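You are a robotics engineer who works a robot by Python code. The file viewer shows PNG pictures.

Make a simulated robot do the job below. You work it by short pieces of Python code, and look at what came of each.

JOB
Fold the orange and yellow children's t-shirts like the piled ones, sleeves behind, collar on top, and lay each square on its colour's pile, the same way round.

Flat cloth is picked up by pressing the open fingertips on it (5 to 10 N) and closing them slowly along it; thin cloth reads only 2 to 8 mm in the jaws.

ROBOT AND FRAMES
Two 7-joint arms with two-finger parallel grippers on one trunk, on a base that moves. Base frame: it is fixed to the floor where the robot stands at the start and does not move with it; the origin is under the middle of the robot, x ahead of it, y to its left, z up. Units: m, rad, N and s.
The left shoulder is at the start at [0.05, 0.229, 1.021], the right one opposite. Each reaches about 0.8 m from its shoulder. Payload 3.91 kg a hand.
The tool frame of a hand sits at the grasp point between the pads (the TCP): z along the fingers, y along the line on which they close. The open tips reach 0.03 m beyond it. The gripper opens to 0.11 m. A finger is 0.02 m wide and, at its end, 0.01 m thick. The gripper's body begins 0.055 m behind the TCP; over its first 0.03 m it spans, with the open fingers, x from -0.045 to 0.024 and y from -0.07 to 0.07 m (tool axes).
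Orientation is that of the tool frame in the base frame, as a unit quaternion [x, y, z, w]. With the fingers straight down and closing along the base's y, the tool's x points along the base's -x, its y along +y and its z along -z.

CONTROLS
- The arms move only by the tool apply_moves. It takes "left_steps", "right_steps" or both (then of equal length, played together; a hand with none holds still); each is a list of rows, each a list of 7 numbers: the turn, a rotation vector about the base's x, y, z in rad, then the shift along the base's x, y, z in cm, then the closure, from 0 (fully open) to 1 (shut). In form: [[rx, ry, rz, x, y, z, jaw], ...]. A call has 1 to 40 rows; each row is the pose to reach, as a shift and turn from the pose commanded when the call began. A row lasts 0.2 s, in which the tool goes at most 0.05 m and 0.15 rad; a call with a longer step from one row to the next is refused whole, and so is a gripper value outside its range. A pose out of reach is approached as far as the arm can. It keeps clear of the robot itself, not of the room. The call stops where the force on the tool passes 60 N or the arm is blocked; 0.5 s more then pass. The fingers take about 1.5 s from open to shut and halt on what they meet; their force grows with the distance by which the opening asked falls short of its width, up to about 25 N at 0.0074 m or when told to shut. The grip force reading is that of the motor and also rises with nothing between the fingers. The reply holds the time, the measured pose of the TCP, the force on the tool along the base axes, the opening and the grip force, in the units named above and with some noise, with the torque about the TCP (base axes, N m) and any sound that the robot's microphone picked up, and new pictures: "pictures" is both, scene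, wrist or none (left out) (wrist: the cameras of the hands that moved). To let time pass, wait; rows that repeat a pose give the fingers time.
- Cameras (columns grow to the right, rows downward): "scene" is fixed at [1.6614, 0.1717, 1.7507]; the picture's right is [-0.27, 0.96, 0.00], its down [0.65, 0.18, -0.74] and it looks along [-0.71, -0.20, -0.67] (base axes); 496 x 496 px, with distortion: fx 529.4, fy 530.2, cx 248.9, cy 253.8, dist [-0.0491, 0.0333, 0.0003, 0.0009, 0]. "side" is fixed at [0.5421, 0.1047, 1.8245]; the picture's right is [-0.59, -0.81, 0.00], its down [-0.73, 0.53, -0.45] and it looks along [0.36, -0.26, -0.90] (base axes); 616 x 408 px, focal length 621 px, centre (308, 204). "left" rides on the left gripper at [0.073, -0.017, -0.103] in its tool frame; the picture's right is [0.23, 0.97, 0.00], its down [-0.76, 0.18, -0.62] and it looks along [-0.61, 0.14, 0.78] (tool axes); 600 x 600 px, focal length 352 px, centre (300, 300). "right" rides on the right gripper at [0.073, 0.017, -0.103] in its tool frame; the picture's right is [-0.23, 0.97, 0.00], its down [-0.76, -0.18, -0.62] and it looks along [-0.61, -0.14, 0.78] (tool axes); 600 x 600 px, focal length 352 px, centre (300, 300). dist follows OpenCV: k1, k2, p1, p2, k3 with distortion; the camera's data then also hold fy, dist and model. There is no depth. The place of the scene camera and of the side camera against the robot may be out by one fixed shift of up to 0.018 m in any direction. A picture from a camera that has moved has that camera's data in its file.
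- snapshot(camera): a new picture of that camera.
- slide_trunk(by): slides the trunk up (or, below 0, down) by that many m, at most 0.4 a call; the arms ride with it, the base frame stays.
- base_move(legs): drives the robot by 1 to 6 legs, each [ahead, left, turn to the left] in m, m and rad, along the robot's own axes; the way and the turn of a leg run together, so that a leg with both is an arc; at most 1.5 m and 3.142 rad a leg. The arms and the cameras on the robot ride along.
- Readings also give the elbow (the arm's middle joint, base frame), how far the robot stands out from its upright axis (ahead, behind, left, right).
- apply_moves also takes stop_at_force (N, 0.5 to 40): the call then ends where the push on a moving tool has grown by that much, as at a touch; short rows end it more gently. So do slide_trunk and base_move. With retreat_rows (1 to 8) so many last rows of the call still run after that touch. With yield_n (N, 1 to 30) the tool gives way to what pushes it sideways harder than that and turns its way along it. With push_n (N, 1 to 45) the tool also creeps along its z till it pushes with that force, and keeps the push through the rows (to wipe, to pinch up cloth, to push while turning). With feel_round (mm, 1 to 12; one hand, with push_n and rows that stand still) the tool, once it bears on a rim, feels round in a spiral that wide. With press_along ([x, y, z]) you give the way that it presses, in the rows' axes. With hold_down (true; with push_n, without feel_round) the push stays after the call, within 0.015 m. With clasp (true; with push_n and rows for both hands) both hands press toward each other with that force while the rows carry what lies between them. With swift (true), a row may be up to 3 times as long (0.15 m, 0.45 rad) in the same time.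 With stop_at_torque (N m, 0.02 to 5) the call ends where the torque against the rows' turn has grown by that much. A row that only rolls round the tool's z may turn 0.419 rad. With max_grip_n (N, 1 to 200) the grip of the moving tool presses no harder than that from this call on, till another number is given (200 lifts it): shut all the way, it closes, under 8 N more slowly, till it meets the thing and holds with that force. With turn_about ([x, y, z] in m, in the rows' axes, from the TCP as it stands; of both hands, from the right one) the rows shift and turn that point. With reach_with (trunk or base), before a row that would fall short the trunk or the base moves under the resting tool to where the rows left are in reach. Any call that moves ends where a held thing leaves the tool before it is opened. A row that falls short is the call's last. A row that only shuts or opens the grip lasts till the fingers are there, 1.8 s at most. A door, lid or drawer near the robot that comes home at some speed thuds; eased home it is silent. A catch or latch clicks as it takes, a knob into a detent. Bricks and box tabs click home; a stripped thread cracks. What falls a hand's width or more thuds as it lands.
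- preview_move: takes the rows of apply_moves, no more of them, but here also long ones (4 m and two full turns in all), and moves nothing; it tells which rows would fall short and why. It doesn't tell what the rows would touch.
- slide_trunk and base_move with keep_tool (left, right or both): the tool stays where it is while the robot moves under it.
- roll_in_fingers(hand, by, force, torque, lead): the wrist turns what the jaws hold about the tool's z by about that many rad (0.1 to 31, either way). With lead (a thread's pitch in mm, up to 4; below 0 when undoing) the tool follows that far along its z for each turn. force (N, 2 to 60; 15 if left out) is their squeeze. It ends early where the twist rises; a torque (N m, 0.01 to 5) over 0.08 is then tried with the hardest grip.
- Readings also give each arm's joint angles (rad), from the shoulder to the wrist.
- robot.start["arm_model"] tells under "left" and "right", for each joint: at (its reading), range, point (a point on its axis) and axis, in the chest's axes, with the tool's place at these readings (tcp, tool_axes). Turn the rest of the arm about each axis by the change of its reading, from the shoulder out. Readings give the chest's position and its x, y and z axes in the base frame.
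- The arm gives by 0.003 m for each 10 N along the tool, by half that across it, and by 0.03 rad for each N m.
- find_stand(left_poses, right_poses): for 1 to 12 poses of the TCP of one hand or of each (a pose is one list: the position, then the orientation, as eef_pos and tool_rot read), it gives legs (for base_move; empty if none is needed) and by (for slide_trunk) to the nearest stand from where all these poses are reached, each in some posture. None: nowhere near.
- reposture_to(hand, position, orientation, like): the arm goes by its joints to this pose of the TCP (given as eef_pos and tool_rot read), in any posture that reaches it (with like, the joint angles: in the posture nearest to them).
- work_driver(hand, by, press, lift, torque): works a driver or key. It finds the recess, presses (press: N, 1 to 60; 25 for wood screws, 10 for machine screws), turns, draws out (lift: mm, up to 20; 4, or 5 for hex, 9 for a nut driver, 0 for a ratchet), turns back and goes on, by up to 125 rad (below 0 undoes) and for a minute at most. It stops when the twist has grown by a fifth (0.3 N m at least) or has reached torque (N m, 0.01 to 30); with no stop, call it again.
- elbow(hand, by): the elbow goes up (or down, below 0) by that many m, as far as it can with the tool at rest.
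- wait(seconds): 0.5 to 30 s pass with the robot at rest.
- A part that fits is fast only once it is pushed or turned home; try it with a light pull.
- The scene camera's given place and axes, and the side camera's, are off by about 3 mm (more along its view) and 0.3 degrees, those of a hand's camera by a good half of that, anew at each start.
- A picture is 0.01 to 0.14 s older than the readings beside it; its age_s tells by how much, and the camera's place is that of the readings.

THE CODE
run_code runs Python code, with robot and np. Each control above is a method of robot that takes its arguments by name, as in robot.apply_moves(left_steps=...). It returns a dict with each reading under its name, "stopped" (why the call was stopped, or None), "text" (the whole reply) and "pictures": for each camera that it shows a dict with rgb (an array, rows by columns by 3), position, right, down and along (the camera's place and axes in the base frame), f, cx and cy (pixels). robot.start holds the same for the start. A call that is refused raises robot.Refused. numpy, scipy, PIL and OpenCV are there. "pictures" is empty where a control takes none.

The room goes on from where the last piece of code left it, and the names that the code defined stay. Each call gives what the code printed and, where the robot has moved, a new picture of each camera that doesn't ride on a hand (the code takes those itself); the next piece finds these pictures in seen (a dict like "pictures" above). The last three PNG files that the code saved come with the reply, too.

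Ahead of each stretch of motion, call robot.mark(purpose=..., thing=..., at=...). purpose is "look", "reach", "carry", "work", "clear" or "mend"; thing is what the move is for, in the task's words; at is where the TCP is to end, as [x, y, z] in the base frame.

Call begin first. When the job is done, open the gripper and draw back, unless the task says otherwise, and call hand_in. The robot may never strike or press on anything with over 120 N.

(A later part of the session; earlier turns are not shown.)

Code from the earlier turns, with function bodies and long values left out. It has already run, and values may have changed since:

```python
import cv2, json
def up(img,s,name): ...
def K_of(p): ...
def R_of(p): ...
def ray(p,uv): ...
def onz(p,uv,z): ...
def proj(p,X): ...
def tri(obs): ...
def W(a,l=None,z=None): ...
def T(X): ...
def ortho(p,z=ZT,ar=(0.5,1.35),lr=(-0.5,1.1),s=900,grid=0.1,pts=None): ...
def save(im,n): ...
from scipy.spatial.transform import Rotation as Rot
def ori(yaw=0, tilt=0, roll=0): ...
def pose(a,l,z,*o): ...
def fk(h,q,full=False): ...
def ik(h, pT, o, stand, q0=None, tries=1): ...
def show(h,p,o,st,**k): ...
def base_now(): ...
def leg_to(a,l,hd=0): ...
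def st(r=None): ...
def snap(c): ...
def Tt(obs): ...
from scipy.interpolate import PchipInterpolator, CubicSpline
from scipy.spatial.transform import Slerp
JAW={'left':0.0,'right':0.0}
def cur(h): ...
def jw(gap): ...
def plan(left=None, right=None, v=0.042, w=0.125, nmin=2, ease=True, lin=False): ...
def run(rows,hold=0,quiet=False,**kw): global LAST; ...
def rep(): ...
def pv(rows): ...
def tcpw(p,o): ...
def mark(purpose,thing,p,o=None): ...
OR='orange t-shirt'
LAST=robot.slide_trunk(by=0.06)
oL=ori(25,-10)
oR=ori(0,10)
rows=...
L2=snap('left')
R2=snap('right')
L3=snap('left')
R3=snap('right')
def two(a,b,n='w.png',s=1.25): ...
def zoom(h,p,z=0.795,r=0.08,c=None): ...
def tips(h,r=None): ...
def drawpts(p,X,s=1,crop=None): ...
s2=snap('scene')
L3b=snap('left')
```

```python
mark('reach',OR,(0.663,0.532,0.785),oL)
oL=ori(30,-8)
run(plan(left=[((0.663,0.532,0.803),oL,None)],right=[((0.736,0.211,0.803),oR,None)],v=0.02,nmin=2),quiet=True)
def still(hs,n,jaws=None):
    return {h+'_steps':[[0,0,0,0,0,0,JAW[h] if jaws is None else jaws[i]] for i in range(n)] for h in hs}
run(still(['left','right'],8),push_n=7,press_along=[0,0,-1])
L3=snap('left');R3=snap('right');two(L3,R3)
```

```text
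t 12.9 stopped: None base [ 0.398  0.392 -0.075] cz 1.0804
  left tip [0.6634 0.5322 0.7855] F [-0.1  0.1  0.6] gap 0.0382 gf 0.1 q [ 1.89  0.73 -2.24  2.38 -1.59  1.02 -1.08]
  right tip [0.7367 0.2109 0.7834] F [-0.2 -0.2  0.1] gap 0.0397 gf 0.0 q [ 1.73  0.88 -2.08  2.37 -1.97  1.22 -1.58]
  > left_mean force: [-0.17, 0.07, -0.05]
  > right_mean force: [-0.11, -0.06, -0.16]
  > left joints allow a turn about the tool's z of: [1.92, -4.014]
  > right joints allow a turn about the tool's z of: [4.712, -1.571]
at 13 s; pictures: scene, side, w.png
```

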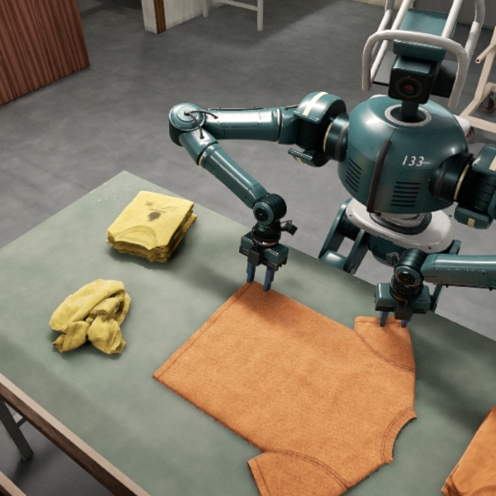

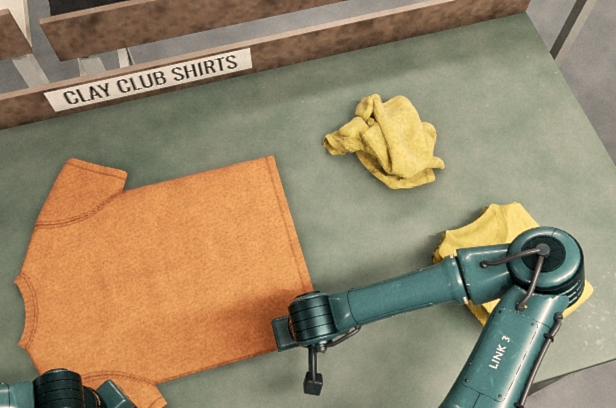

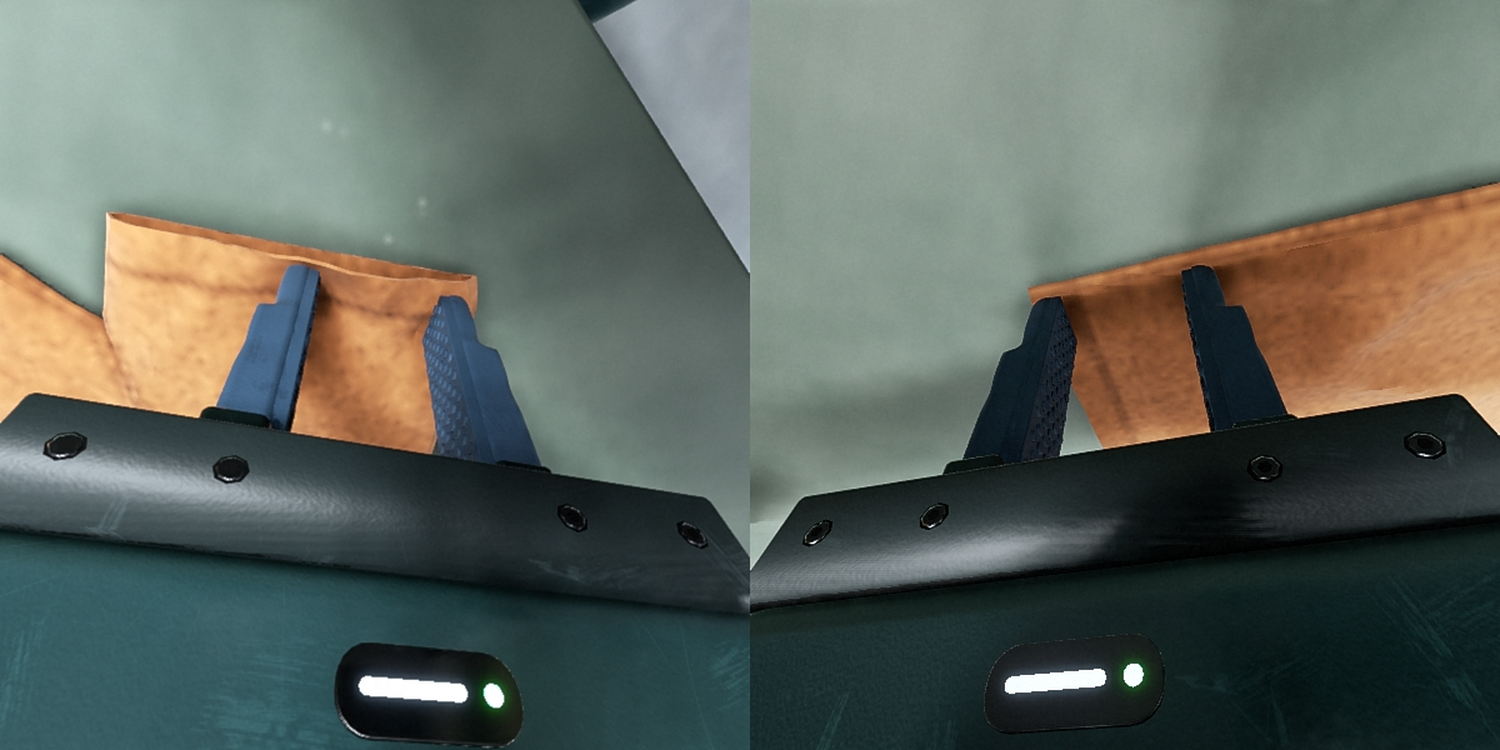

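```python
run(still(['left','right'],8),push_n=7,press_along=[0,0,-1])
if min(LAST['left_force'][2],LAST['right_force'][2])>4:
    j0=JAW['left'];js=[j0]*2+list(np.linspace(j0,1,9)[1:])+[1,1]
    run(still(['left','right'],len(js),js),push_n=7,press_along=[0,0,-1])
L3=snap('left');R3=snap('right');two(L3,R3)
```

```text
t 14.7 stopped: None base [ 0.398  0.392 -0.075] cz 1.0805
  left tip [0.6633 0.5322 0.7846] F [ 0.4 -0.1  8.1] gap 0.0399 gf 0.0 q [ 1.89  0.73 -2.24  2.38 -1.6   1.02 -1.08]
  right tip [0.7369 0.2111 0.7817] F [-0.3 -1.   5.1] gap 0.0397 gf 0.0 q [ 1.73  0.88 -2.09  2.36 -1.98  1.22 -1.58]
  > left_mean force: [0.07, 0.14, 6.39]
  > right_mean force: [-0.98, -0.82, 6.26]
  > left joints allow a turn about the tool's z of: [1.92, -4.014]
  > right joints allow a turn about the tool's z of: [4.712, -1.571]
t 23.5 stopped: None base [ 0.398  0.392 -0.075] cz 1.0805
  left tip [0.6636 0.5321 0.7846] F [ 0.5 -1.3  7.8] gap 0.0048 gf 4.8 q [ 1.88  0.73 -2.24  2.38 -1.6   1.02 -1.08]
  right tip [0.7368 0.2114 0.7817] F [0.3 0.2 6.9] gap 0.004 gf 24.9 q [ 1.72  0.88 -2.08  2.37 -1.98  1.22 -1.58]
  > left_mean force: [-0.02, -0.84, 7.03]
  > right_mean force: [0.15, 0.18, 6.84]
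  > left joints allow a turn about the tool's z of: [1.92, -4.014]
  > right joints allow a turn about the tool's z of: [4.712, -1.571]
at 24 s; pictures: scene, side, w.png
```

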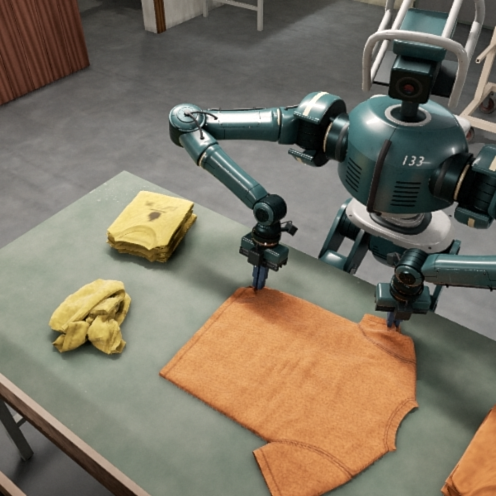

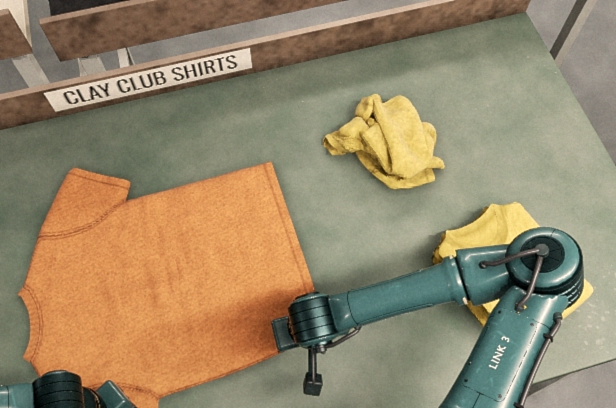

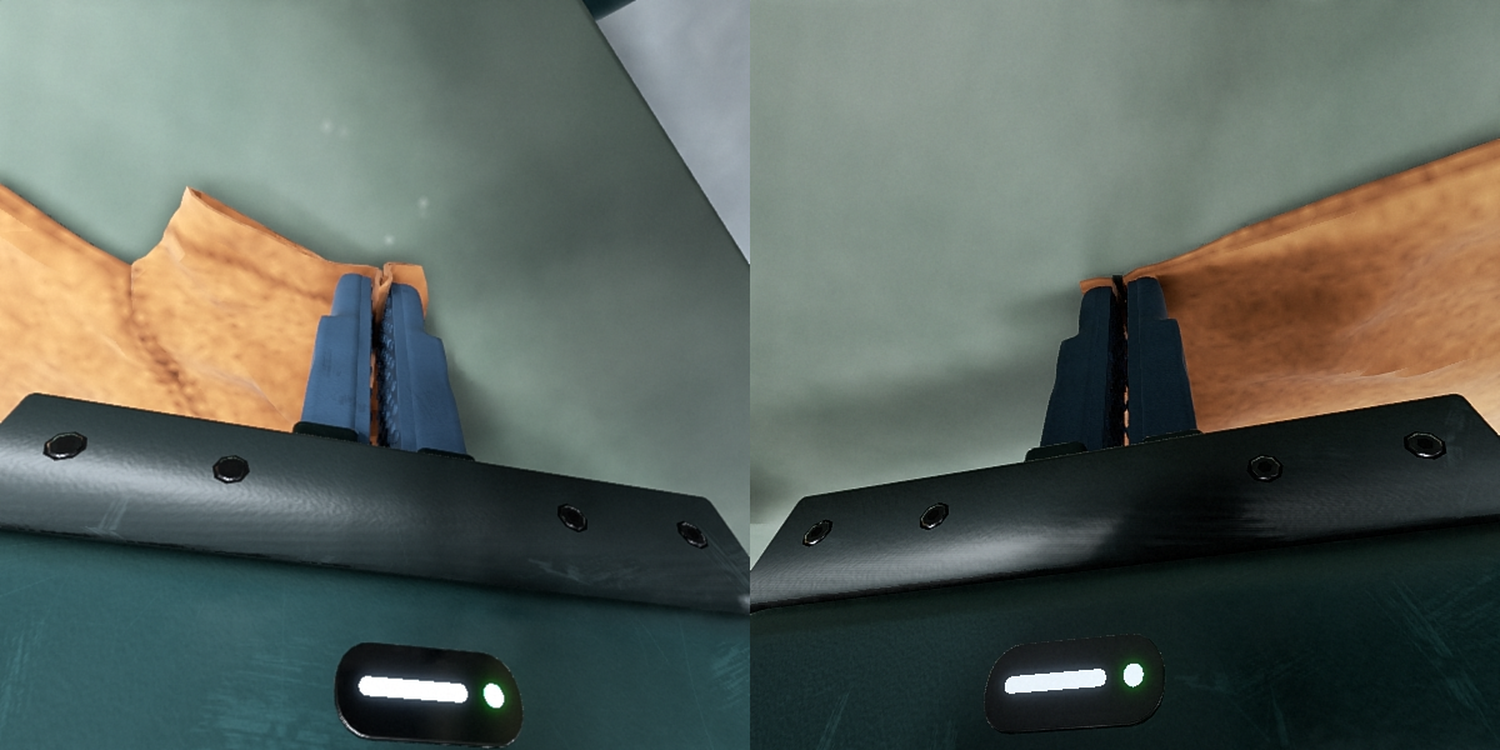

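```python
def tops(ar=(0.55,1.25),lr=(0.05,0.8),s=950,z=0.793,n='o1.png',grid=0.05):
    a=snap('scene');b=snap('side')
    save(np.hstack([ortho(a,z,ar,lr,s,grid),ortho(b,z,ar,lr,s,grid)]),n);return a,b
tops()
save(np.hstack([zoom('left',L3,0.783,0.12),zoom('right',R3,0.783,0.12)]),'z.png')
r=robot.snapshot(camera='left');print(r.get('left_gripper_force'),r.get('left_finger_gap'))
```

```text
None None
at 24 s; pictures: o1.png, z.png
```

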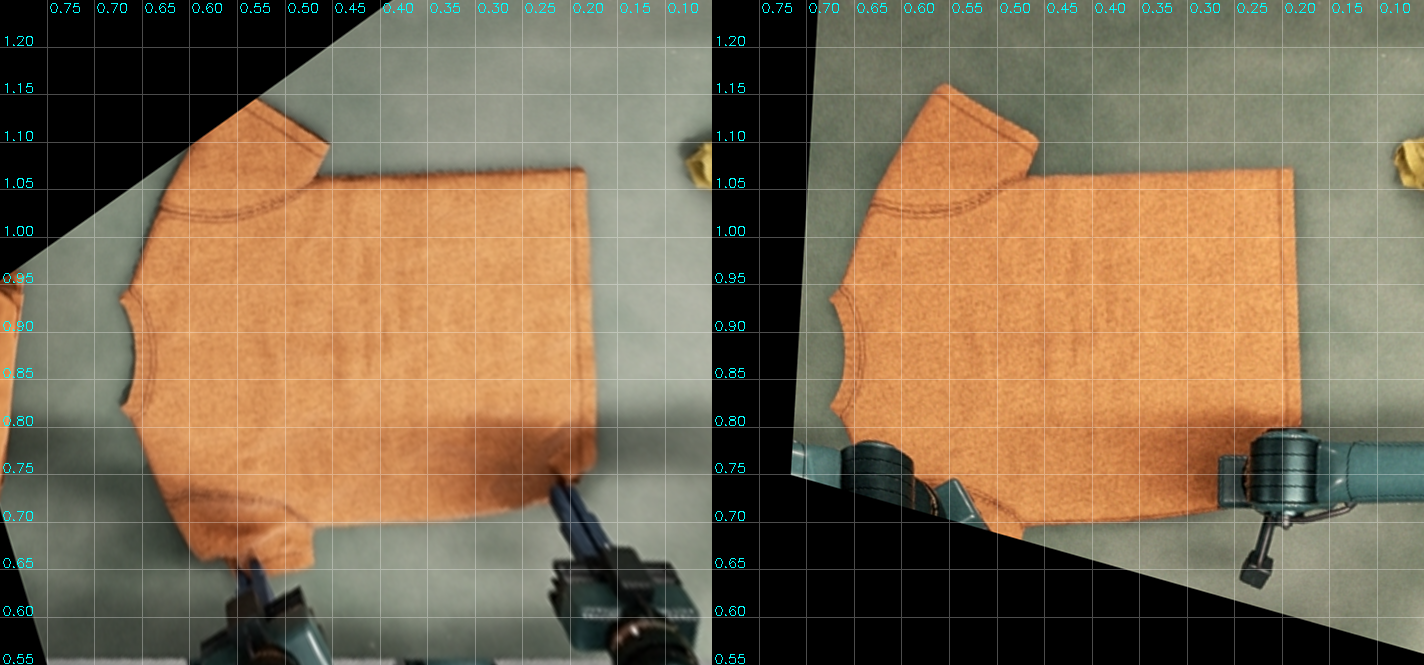

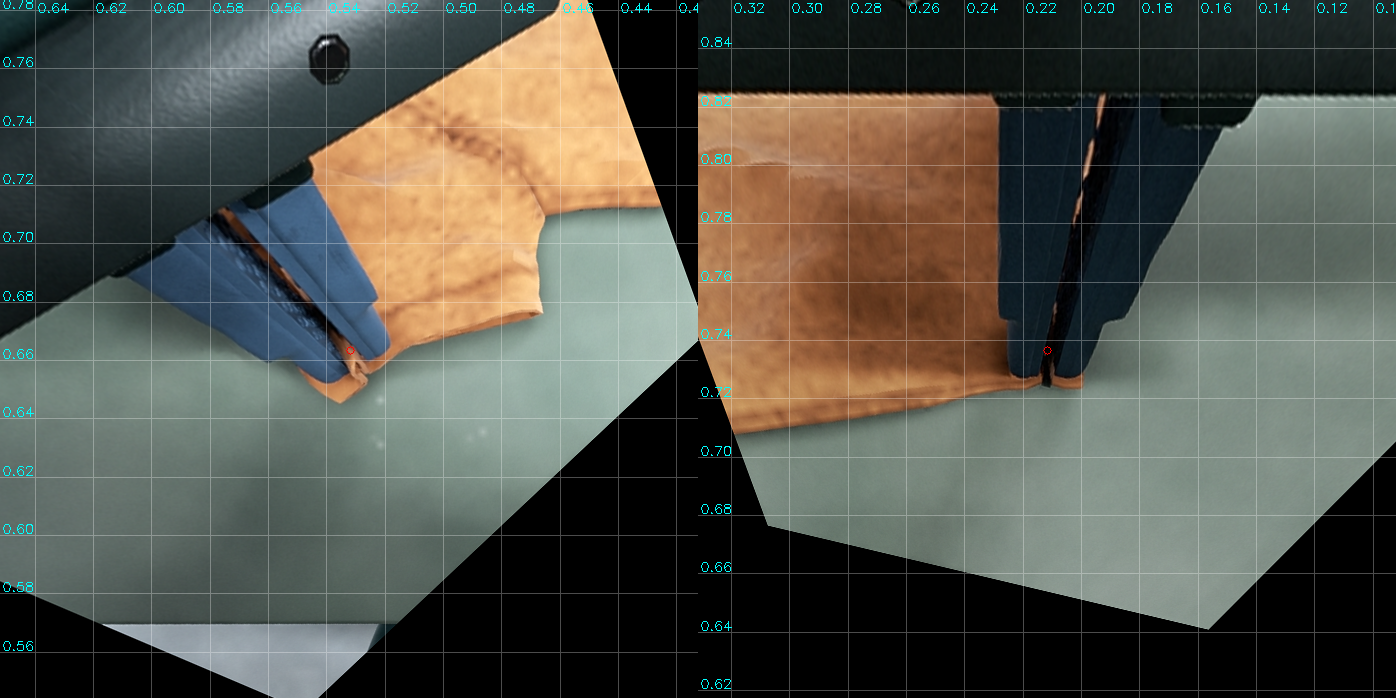

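```python
mark('work',OR,(0.925,0.517,0.80))
wl=[((0.660,0.522,0.815),ori(27,-8),1),((0.690,0.517,0.875),ori(18,-10),1),((0.750,0.517,0.915),ori(8,-12),1),((0.815,0.517,0.918),ori(0,-15),1)]
wr=[((0.735,0.220,0.797),ori(0,6),1),((0.748,0.229,0.820),ori(0,-2),1),((0.773,0.229,0.836),ori(0,-12),1),((0.798,0.229,0.837),ori(0,-22),1)]
rows=plan(wl,wr,v=0.025);pv(rows);run(rows)
L3=snap('left');R3=snap('right');two(L3,R3);tops()
```

```text
rows 12 preview: every row is in reach
t 26.4 stopped: None base [ 0.398  0.392 -0.075] cz 1.0805
  left tip [0.8147 0.5176 0.9157] F [ 0.3  0.3 -0.3] gap 0.0046 gf 4.5 q [ 1.94  0.54 -1.92  1.66 -1.04  1.54 -2.12]
  right tip [0.7972 0.2287 0.8337] F [-0.  -0.2  0. ] gap 0.0038 gf 24.9 q [ 1.72  0.62 -1.91  1.66 -1.14  1.53 -2.19]
  > left joints allow a turn about the tool's z of: [0.873, -5.411]
  > right joints allow a turn about the tool's z of: [5.411, -0.873]
at 27 s; pictures: scene, side, w.png, o1.png
```

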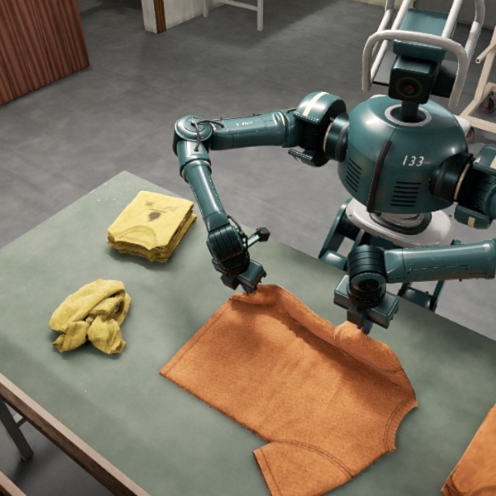

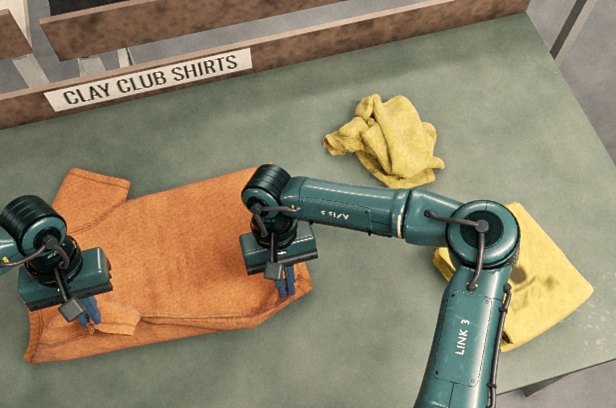

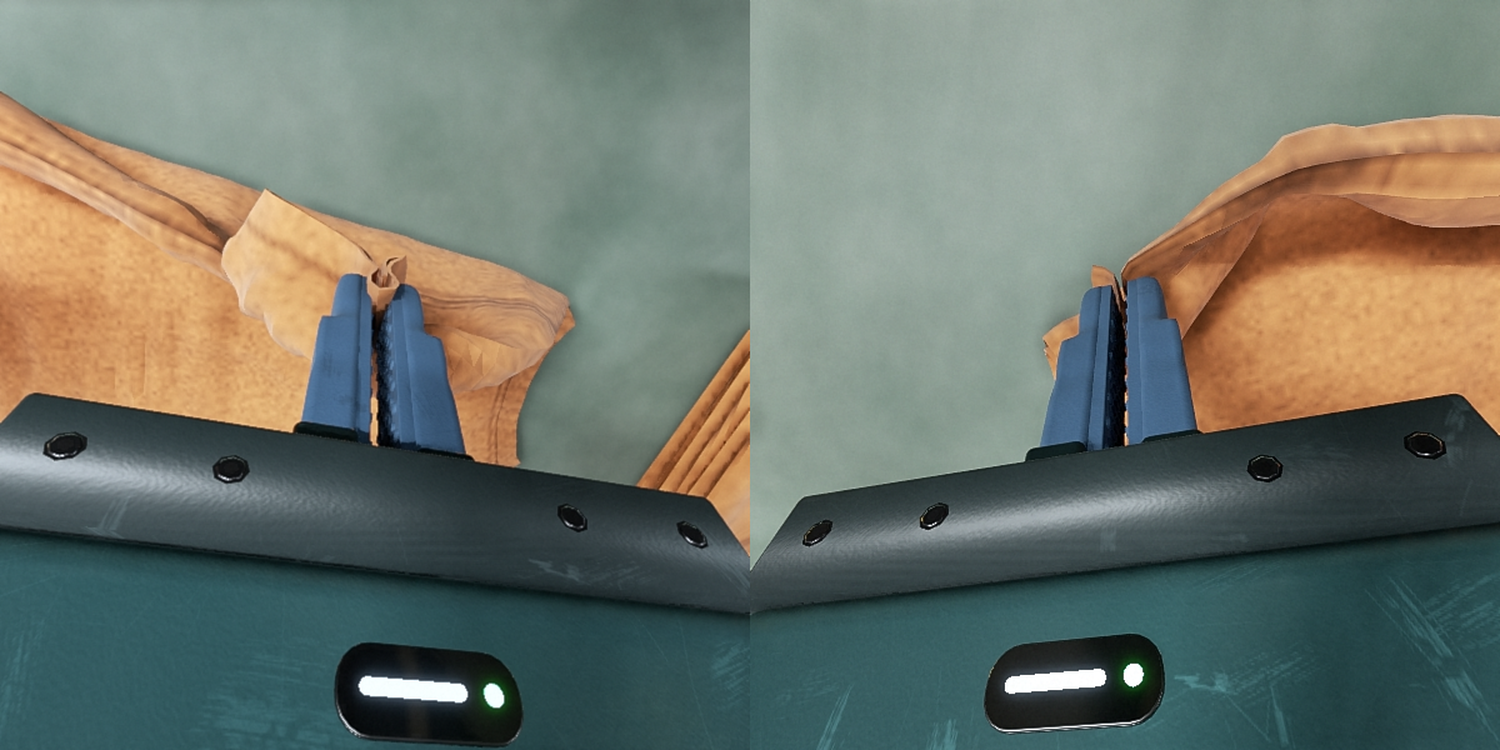

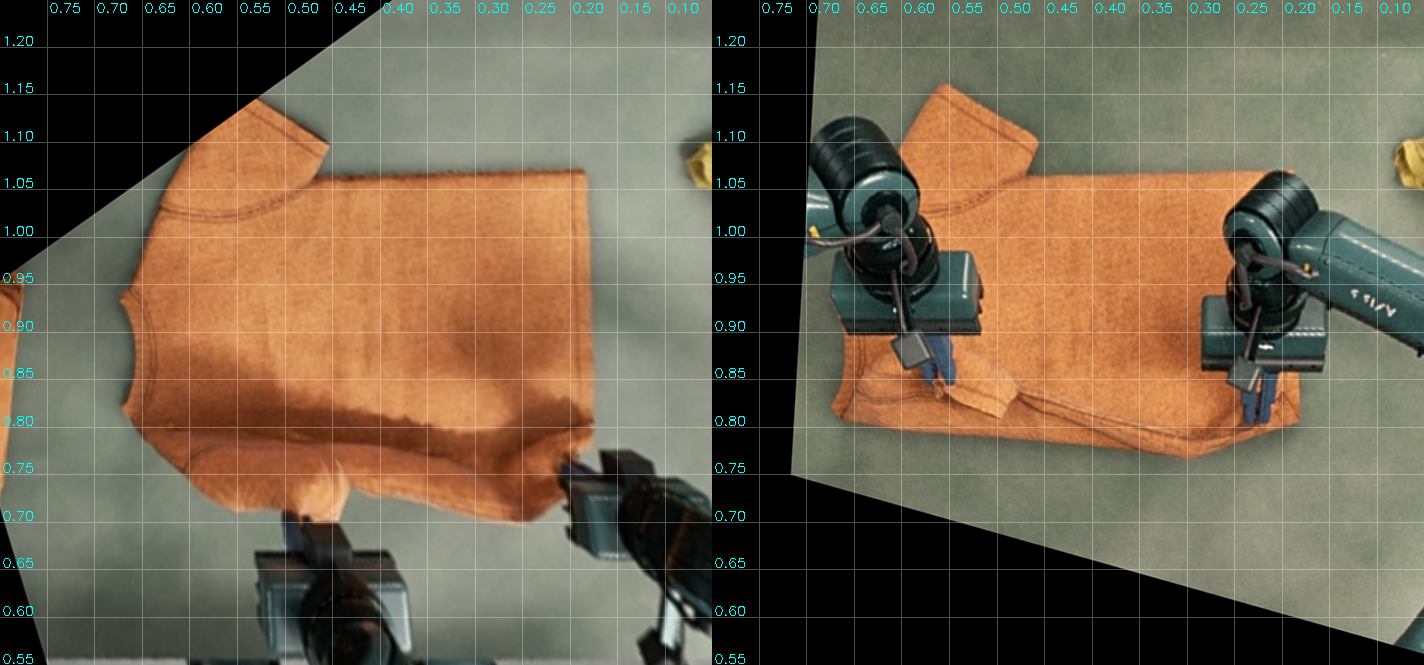

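```python
wl=[((0.875,0.520,0.875),ori(-8,-17),1),((0.912,0.523,0.825),ori(-14,-18),1),((0.918,0.524,0.800),ori(-15,-18),1)]
wr=[((0.826,0.223,0.820),ori(0,-30),1),((0.841,0.219,0.803),ori(0,-37),1),((0.844,0.218,0.797),ori(0,-40),1)]
rows=plan(wl,wr,v=0.025);pv(rows);run(rows)
L3=snap('left');R3=snap('right');two(L3,R3);tops()
```

```text
rows 9 preview: every row is in reach
t 29.2 stopped: None base [ 0.398  0.392 -0.075] cz 1.081
  left tip [0.9178 0.5237 0.7997] F [0.  0.4 0.3] gap 0.0046 gf 4.8 q [ 1.63  0.26 -1.97  1.02 -1.18  1.56 -2.71]
  right tip [0.8445 0.2172 0.797 ] F [-0.2  0.2  0.5] gap 0.0038 gf 25.2 q [ 1.52  0.37 -1.92  1.01 -1.01  1.82 -2.53]
  > left joints allow a turn about the tool's z of: [0.175, -5.76]
  > right joints allow a turn about the tool's z of: [5.76, -0.524]
at 29 s; pictures: scene, side, w.png, o1.png
```

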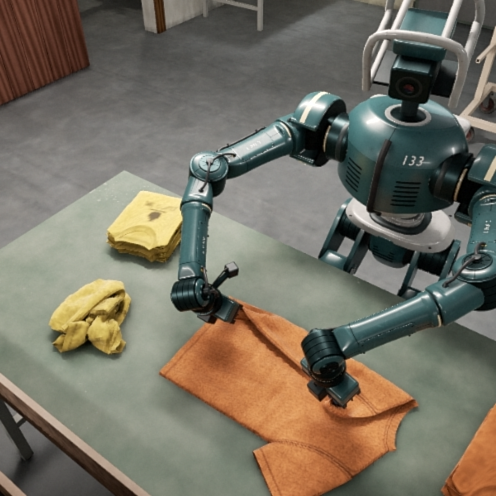

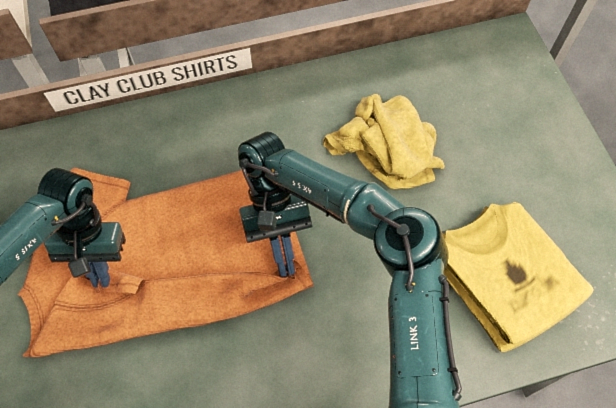

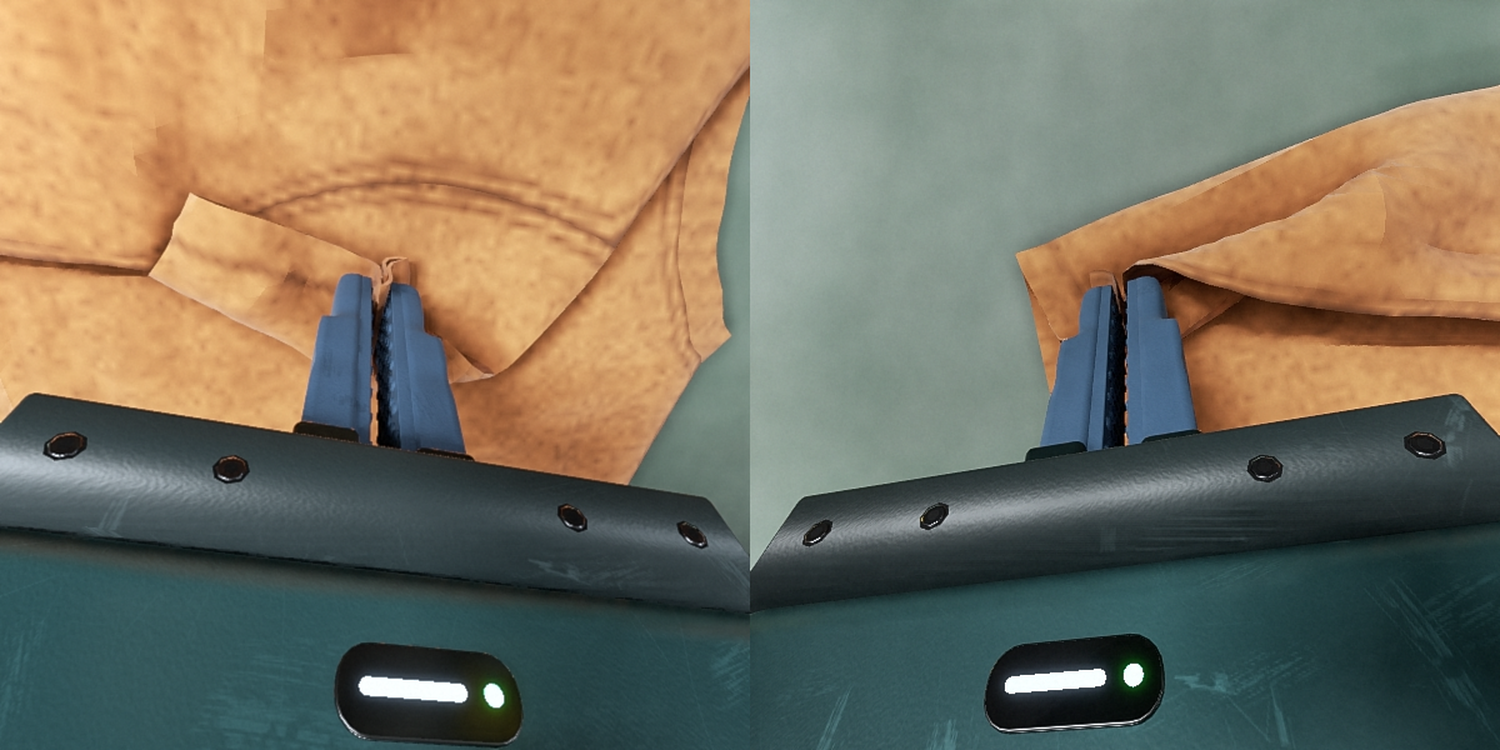

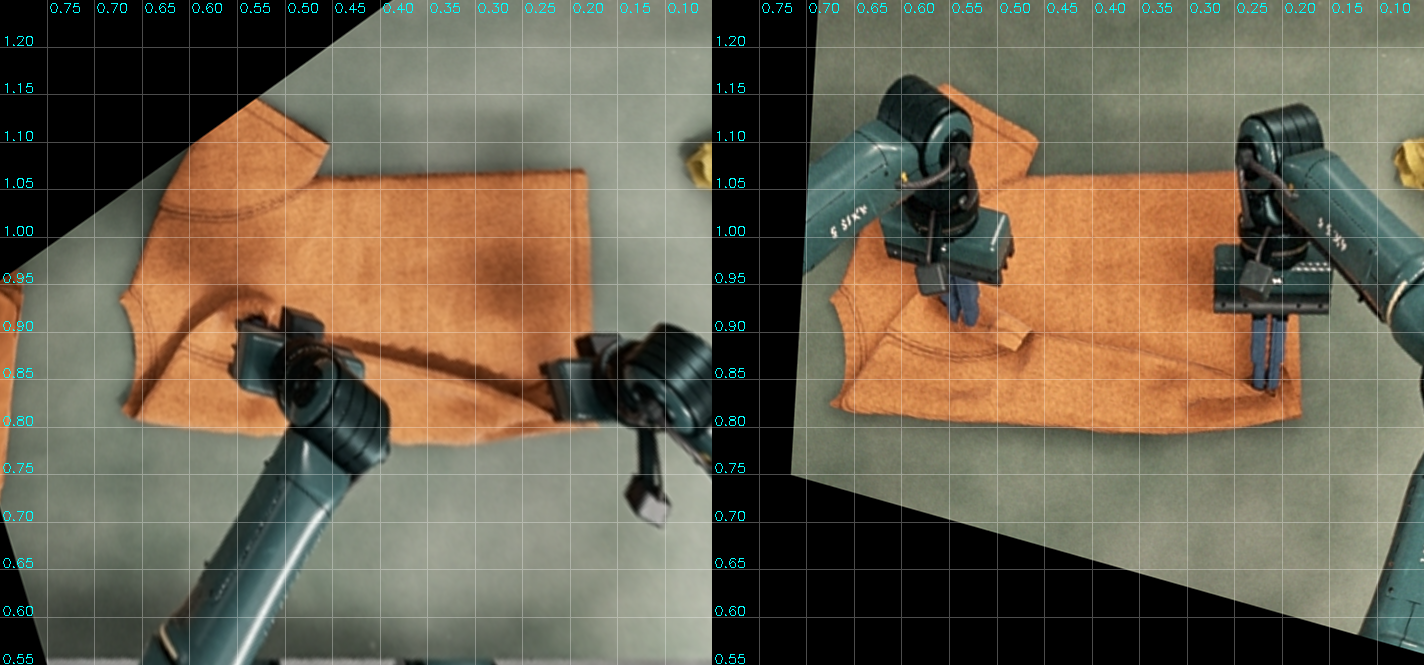

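```python
mark('mend',OR,(0.874,0.535,0.80))
wl=[((0.880,0.528,0.845),ori(-12,-22),1),((0.832,0.534,0.858),ori(-10,-28),1),((0.860,0.535,0.824),ori(-12,-30),1),((0.874,0.535,0.801),ori(-12,-30),1)]
wr=[((0.828,0.220,0.813),ori(0,-40),1),((0.803,0.222,0.818),ori(0,-42),1),((0.818,0.221,0.805),ori(0,-45),1),((0.826,0.220,0.798),ori(0,-46),1)]
rows=plan(wl,wr,v=0.022);pv(rows);run(rows)
L3=snap('left');R3=snap('right');two(L3,R3);tops()
```

```text
rows 10 preview: every row is in reach
t 31.6 stopped: None base [ 0.398  0.392 -0.075] cz 1.08
  left tip [0.8745 0.5349 0.8012] F [0.5 0.8 0.2] gap 0.0046 gf 4.3 q [ 1.61  0.26 -2.    1.01 -1.07  1.71 -2.68]
  right tip [0.8262 0.2207 0.7975] F [0.  0.  0.6] gap 0.0038 gf 25.4 q [ 1.49  0.36 -1.91  1.   -0.97  1.88 -2.52]
  > left joints allow a turn about the tool's z of: [0.349, -5.76]
  > right joints allow a turn about the tool's z of: [5.76, -0.524]
at 32 s; pictures: scene, side, w.png, o1.png
```

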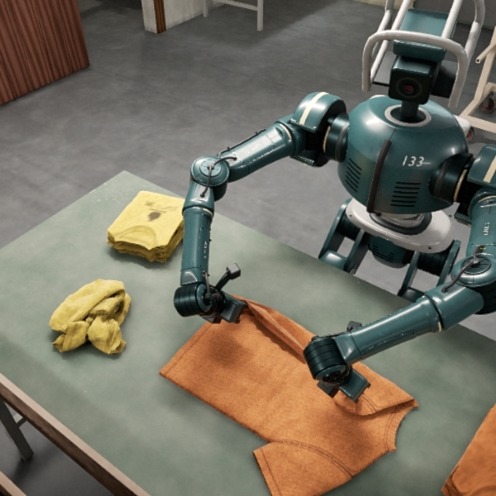

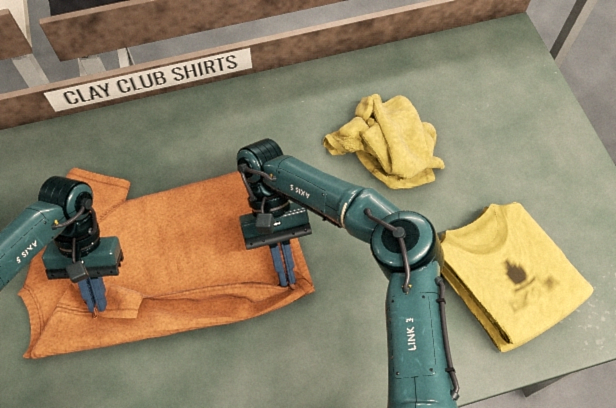

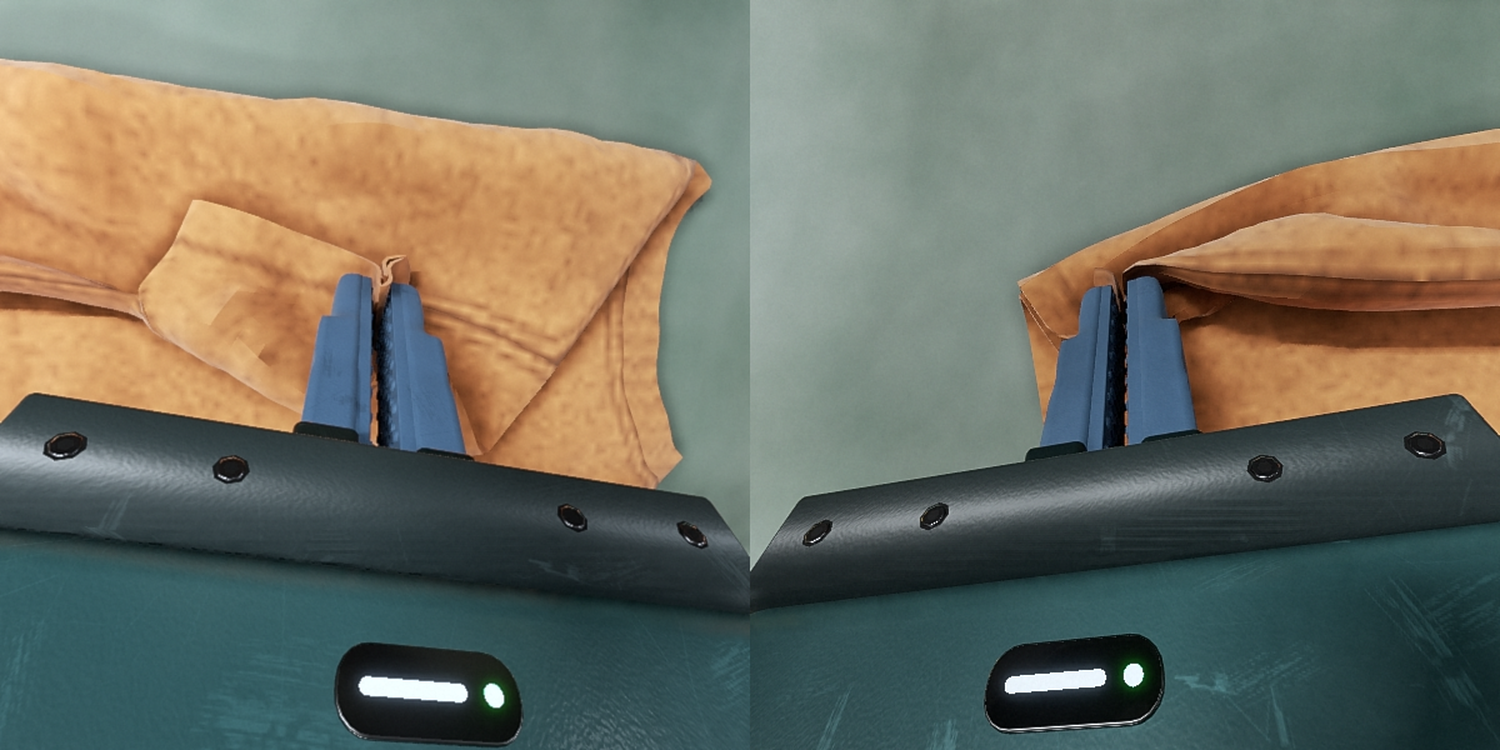

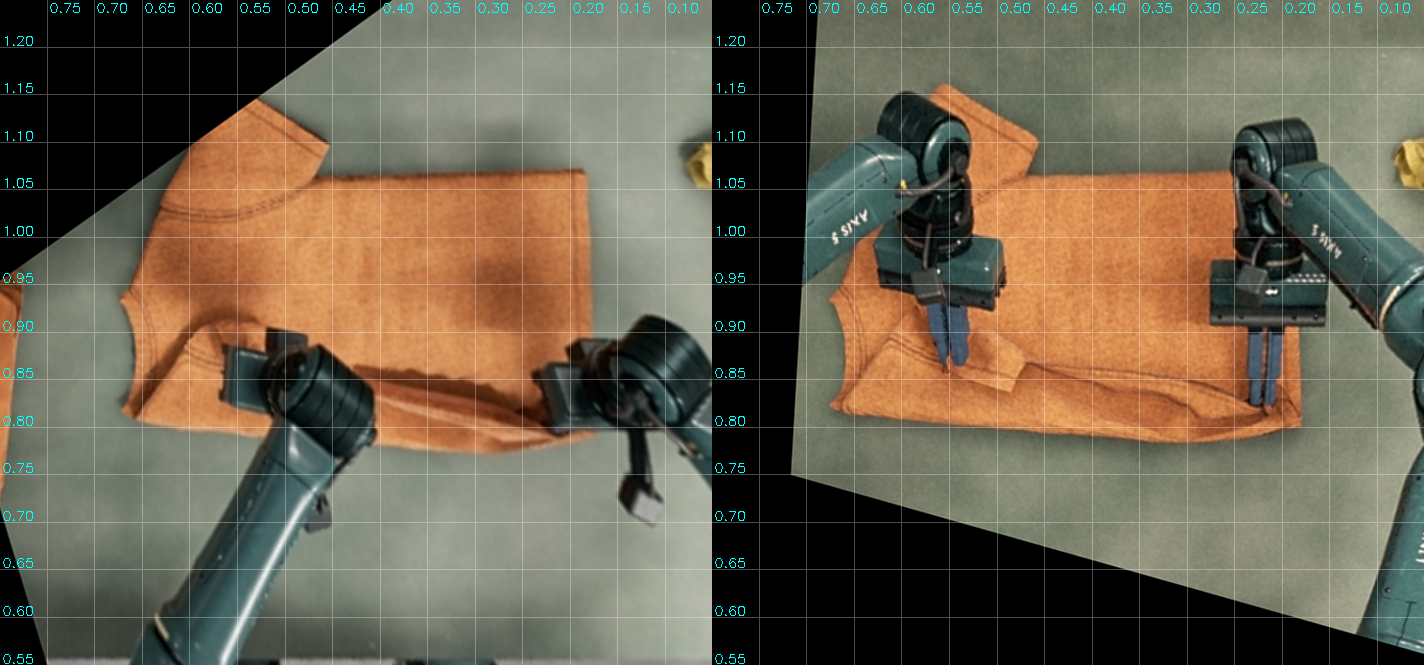

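```python
mark('mend',OR,(0.69,0.545,0.845))
wl=[((0.825,0.540,0.865),ori(-5,-25),1),((0.760,0.542,0.890),ori(5,-18),1),((0.685,0.545,0.845),ori(15,-10),1)]
wr=[((0.805,0.226,0.818),ori(0,-38),1),((0.783,0.230,0.826),ori(0,-28),1),((0.762,0.234,0.818),ori(0,-18),1)]
rows=plan(wl,wr,v=0.028);pv(rows);run(rows)
L3=snap('left');R3=snap('right');two(L3,R3);tops()
```

```text
rows 11 preview: every row is in reach
t 34.2 stopped: None base [ 0.398  0.392 -0.075] cz 1.0816
  left tip [0.6842 0.5455 0.8451] F [ 0.1 -0.1  0. ] gap 0.0046 gf 4.5 q [ 1.97  0.82 -2.08  2.31 -1.32  1.22 -1.53]
  right tip [0.762  0.2332 0.8181] F [-0.2 -0.1  0.2] gap 0.0038 gf 25.3 q [ 1.72  0.69 -1.94  1.87 -1.24  1.41 -2.06]
  > left joints allow a turn about the tool's z of: [1.396, -4.712]
  > right joints allow a turn about the tool's z of: [5.236, -0.873]
at 35 s; pictures: scene, side, w.png, o1.png
```

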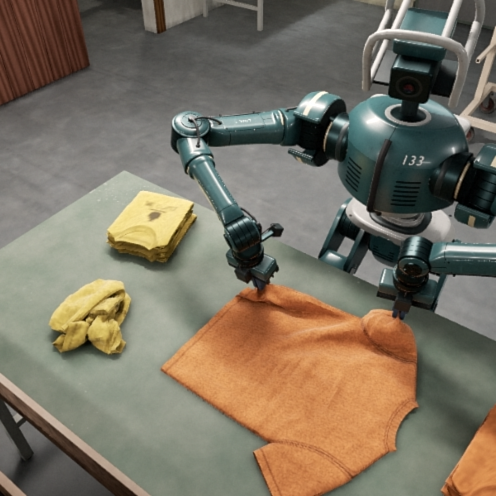

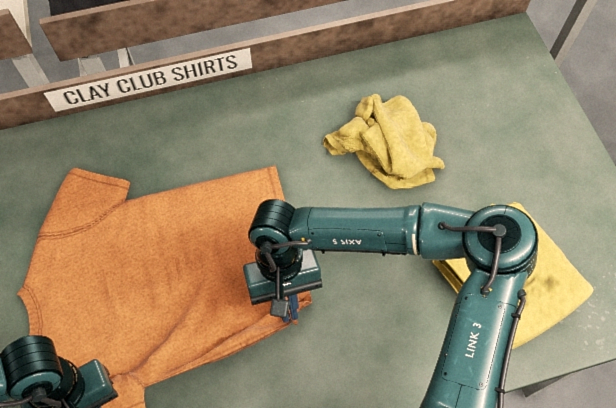

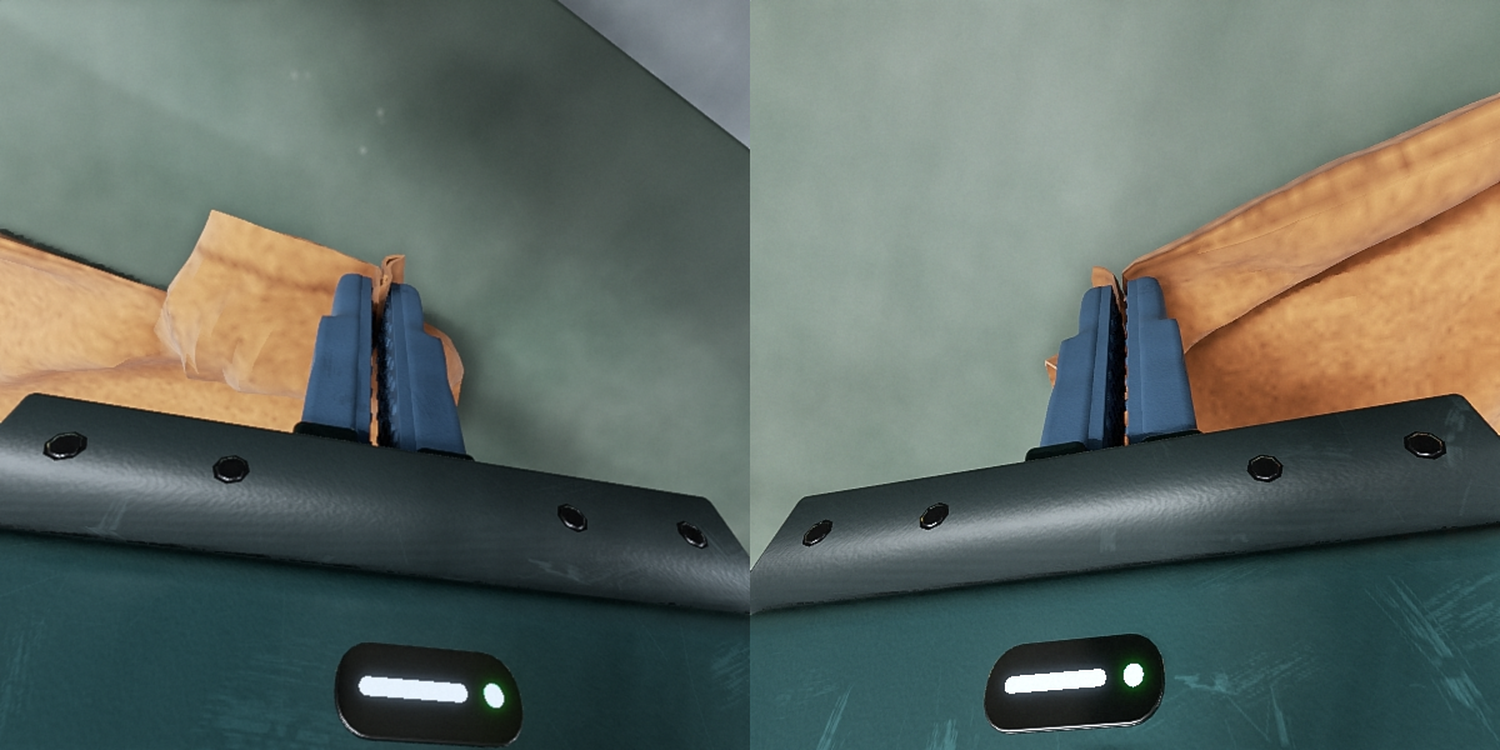

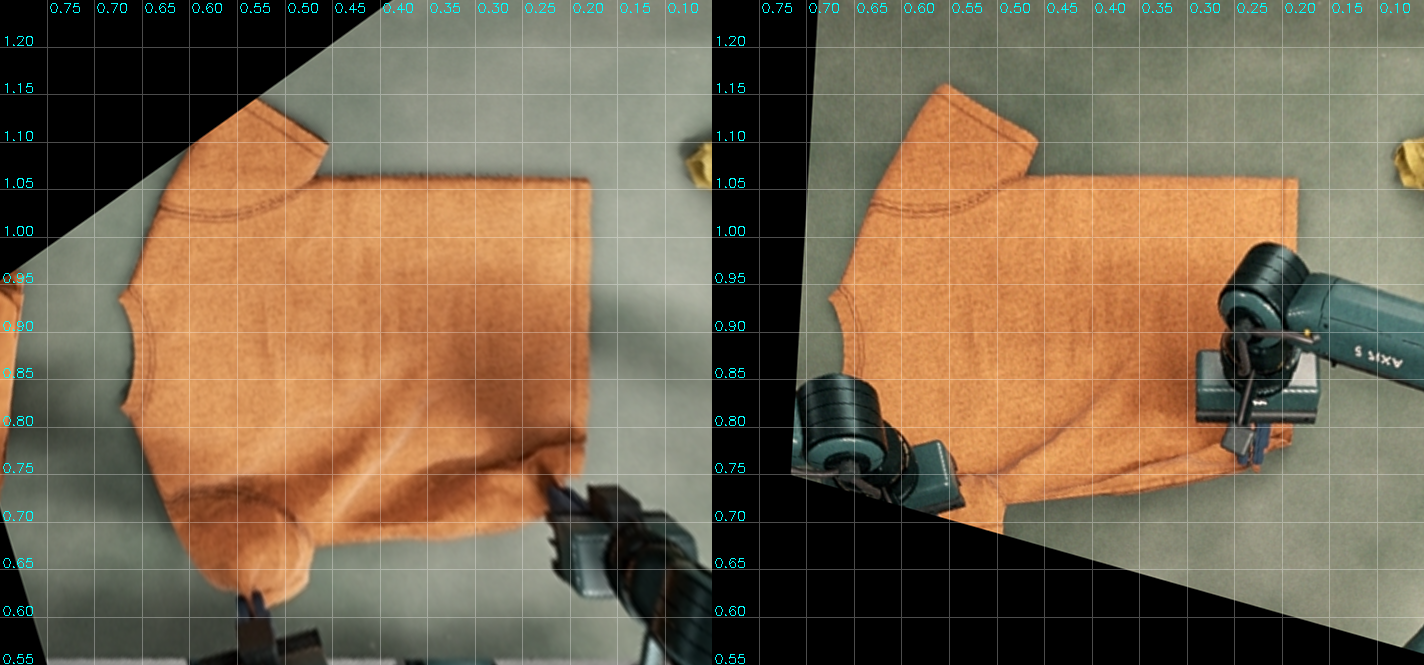

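```python
mark('work',OR,(0.868,0.541,0.803))
wl=[((0.770,0.543,0.885),ori(5,-18),1),((0.830,0.542,0.848),ori(-5,-26),1),((0.868,0.541,0.805),ori(-12,-30),1)]
wr=[((0.785,0.229,0.824),ori(0,-28),1),((0.810,0.226,0.814),ori(0,-38),1),((0.826,0.224,0.799),ori(0,-45),1)]
rows=plan(wl,wr,v=0.025);run(rows)
L3=snap('left');R3=snap('right');two(L3,R3);tops()
```

```text
t 37.2 stopped: None base [ 0.398  0.392 -0.075] cz 1.0807
  left tip [0.8678 0.5407 0.8049] F [-0.   0.9  0.5] gap 0.0046 gf 4.7 q [ 1.63  0.3  -2.01  1.08 -1.05  1.69 -2.66]
  right tip [0.8257 0.2239 0.7996] F [0.1 0.1 0.4] gap 0.0038 gf 24.5 q [ 1.51  0.36 -1.92  1.03 -0.96  1.86 -2.5 ]
  > left joints allow a turn about the tool's z of: [0.349, -5.76]
  > right joints allow a turn about the tool's z of: [5.76, -0.524]
at 37 s; pictures: scene, side, w.png, o1.png
```

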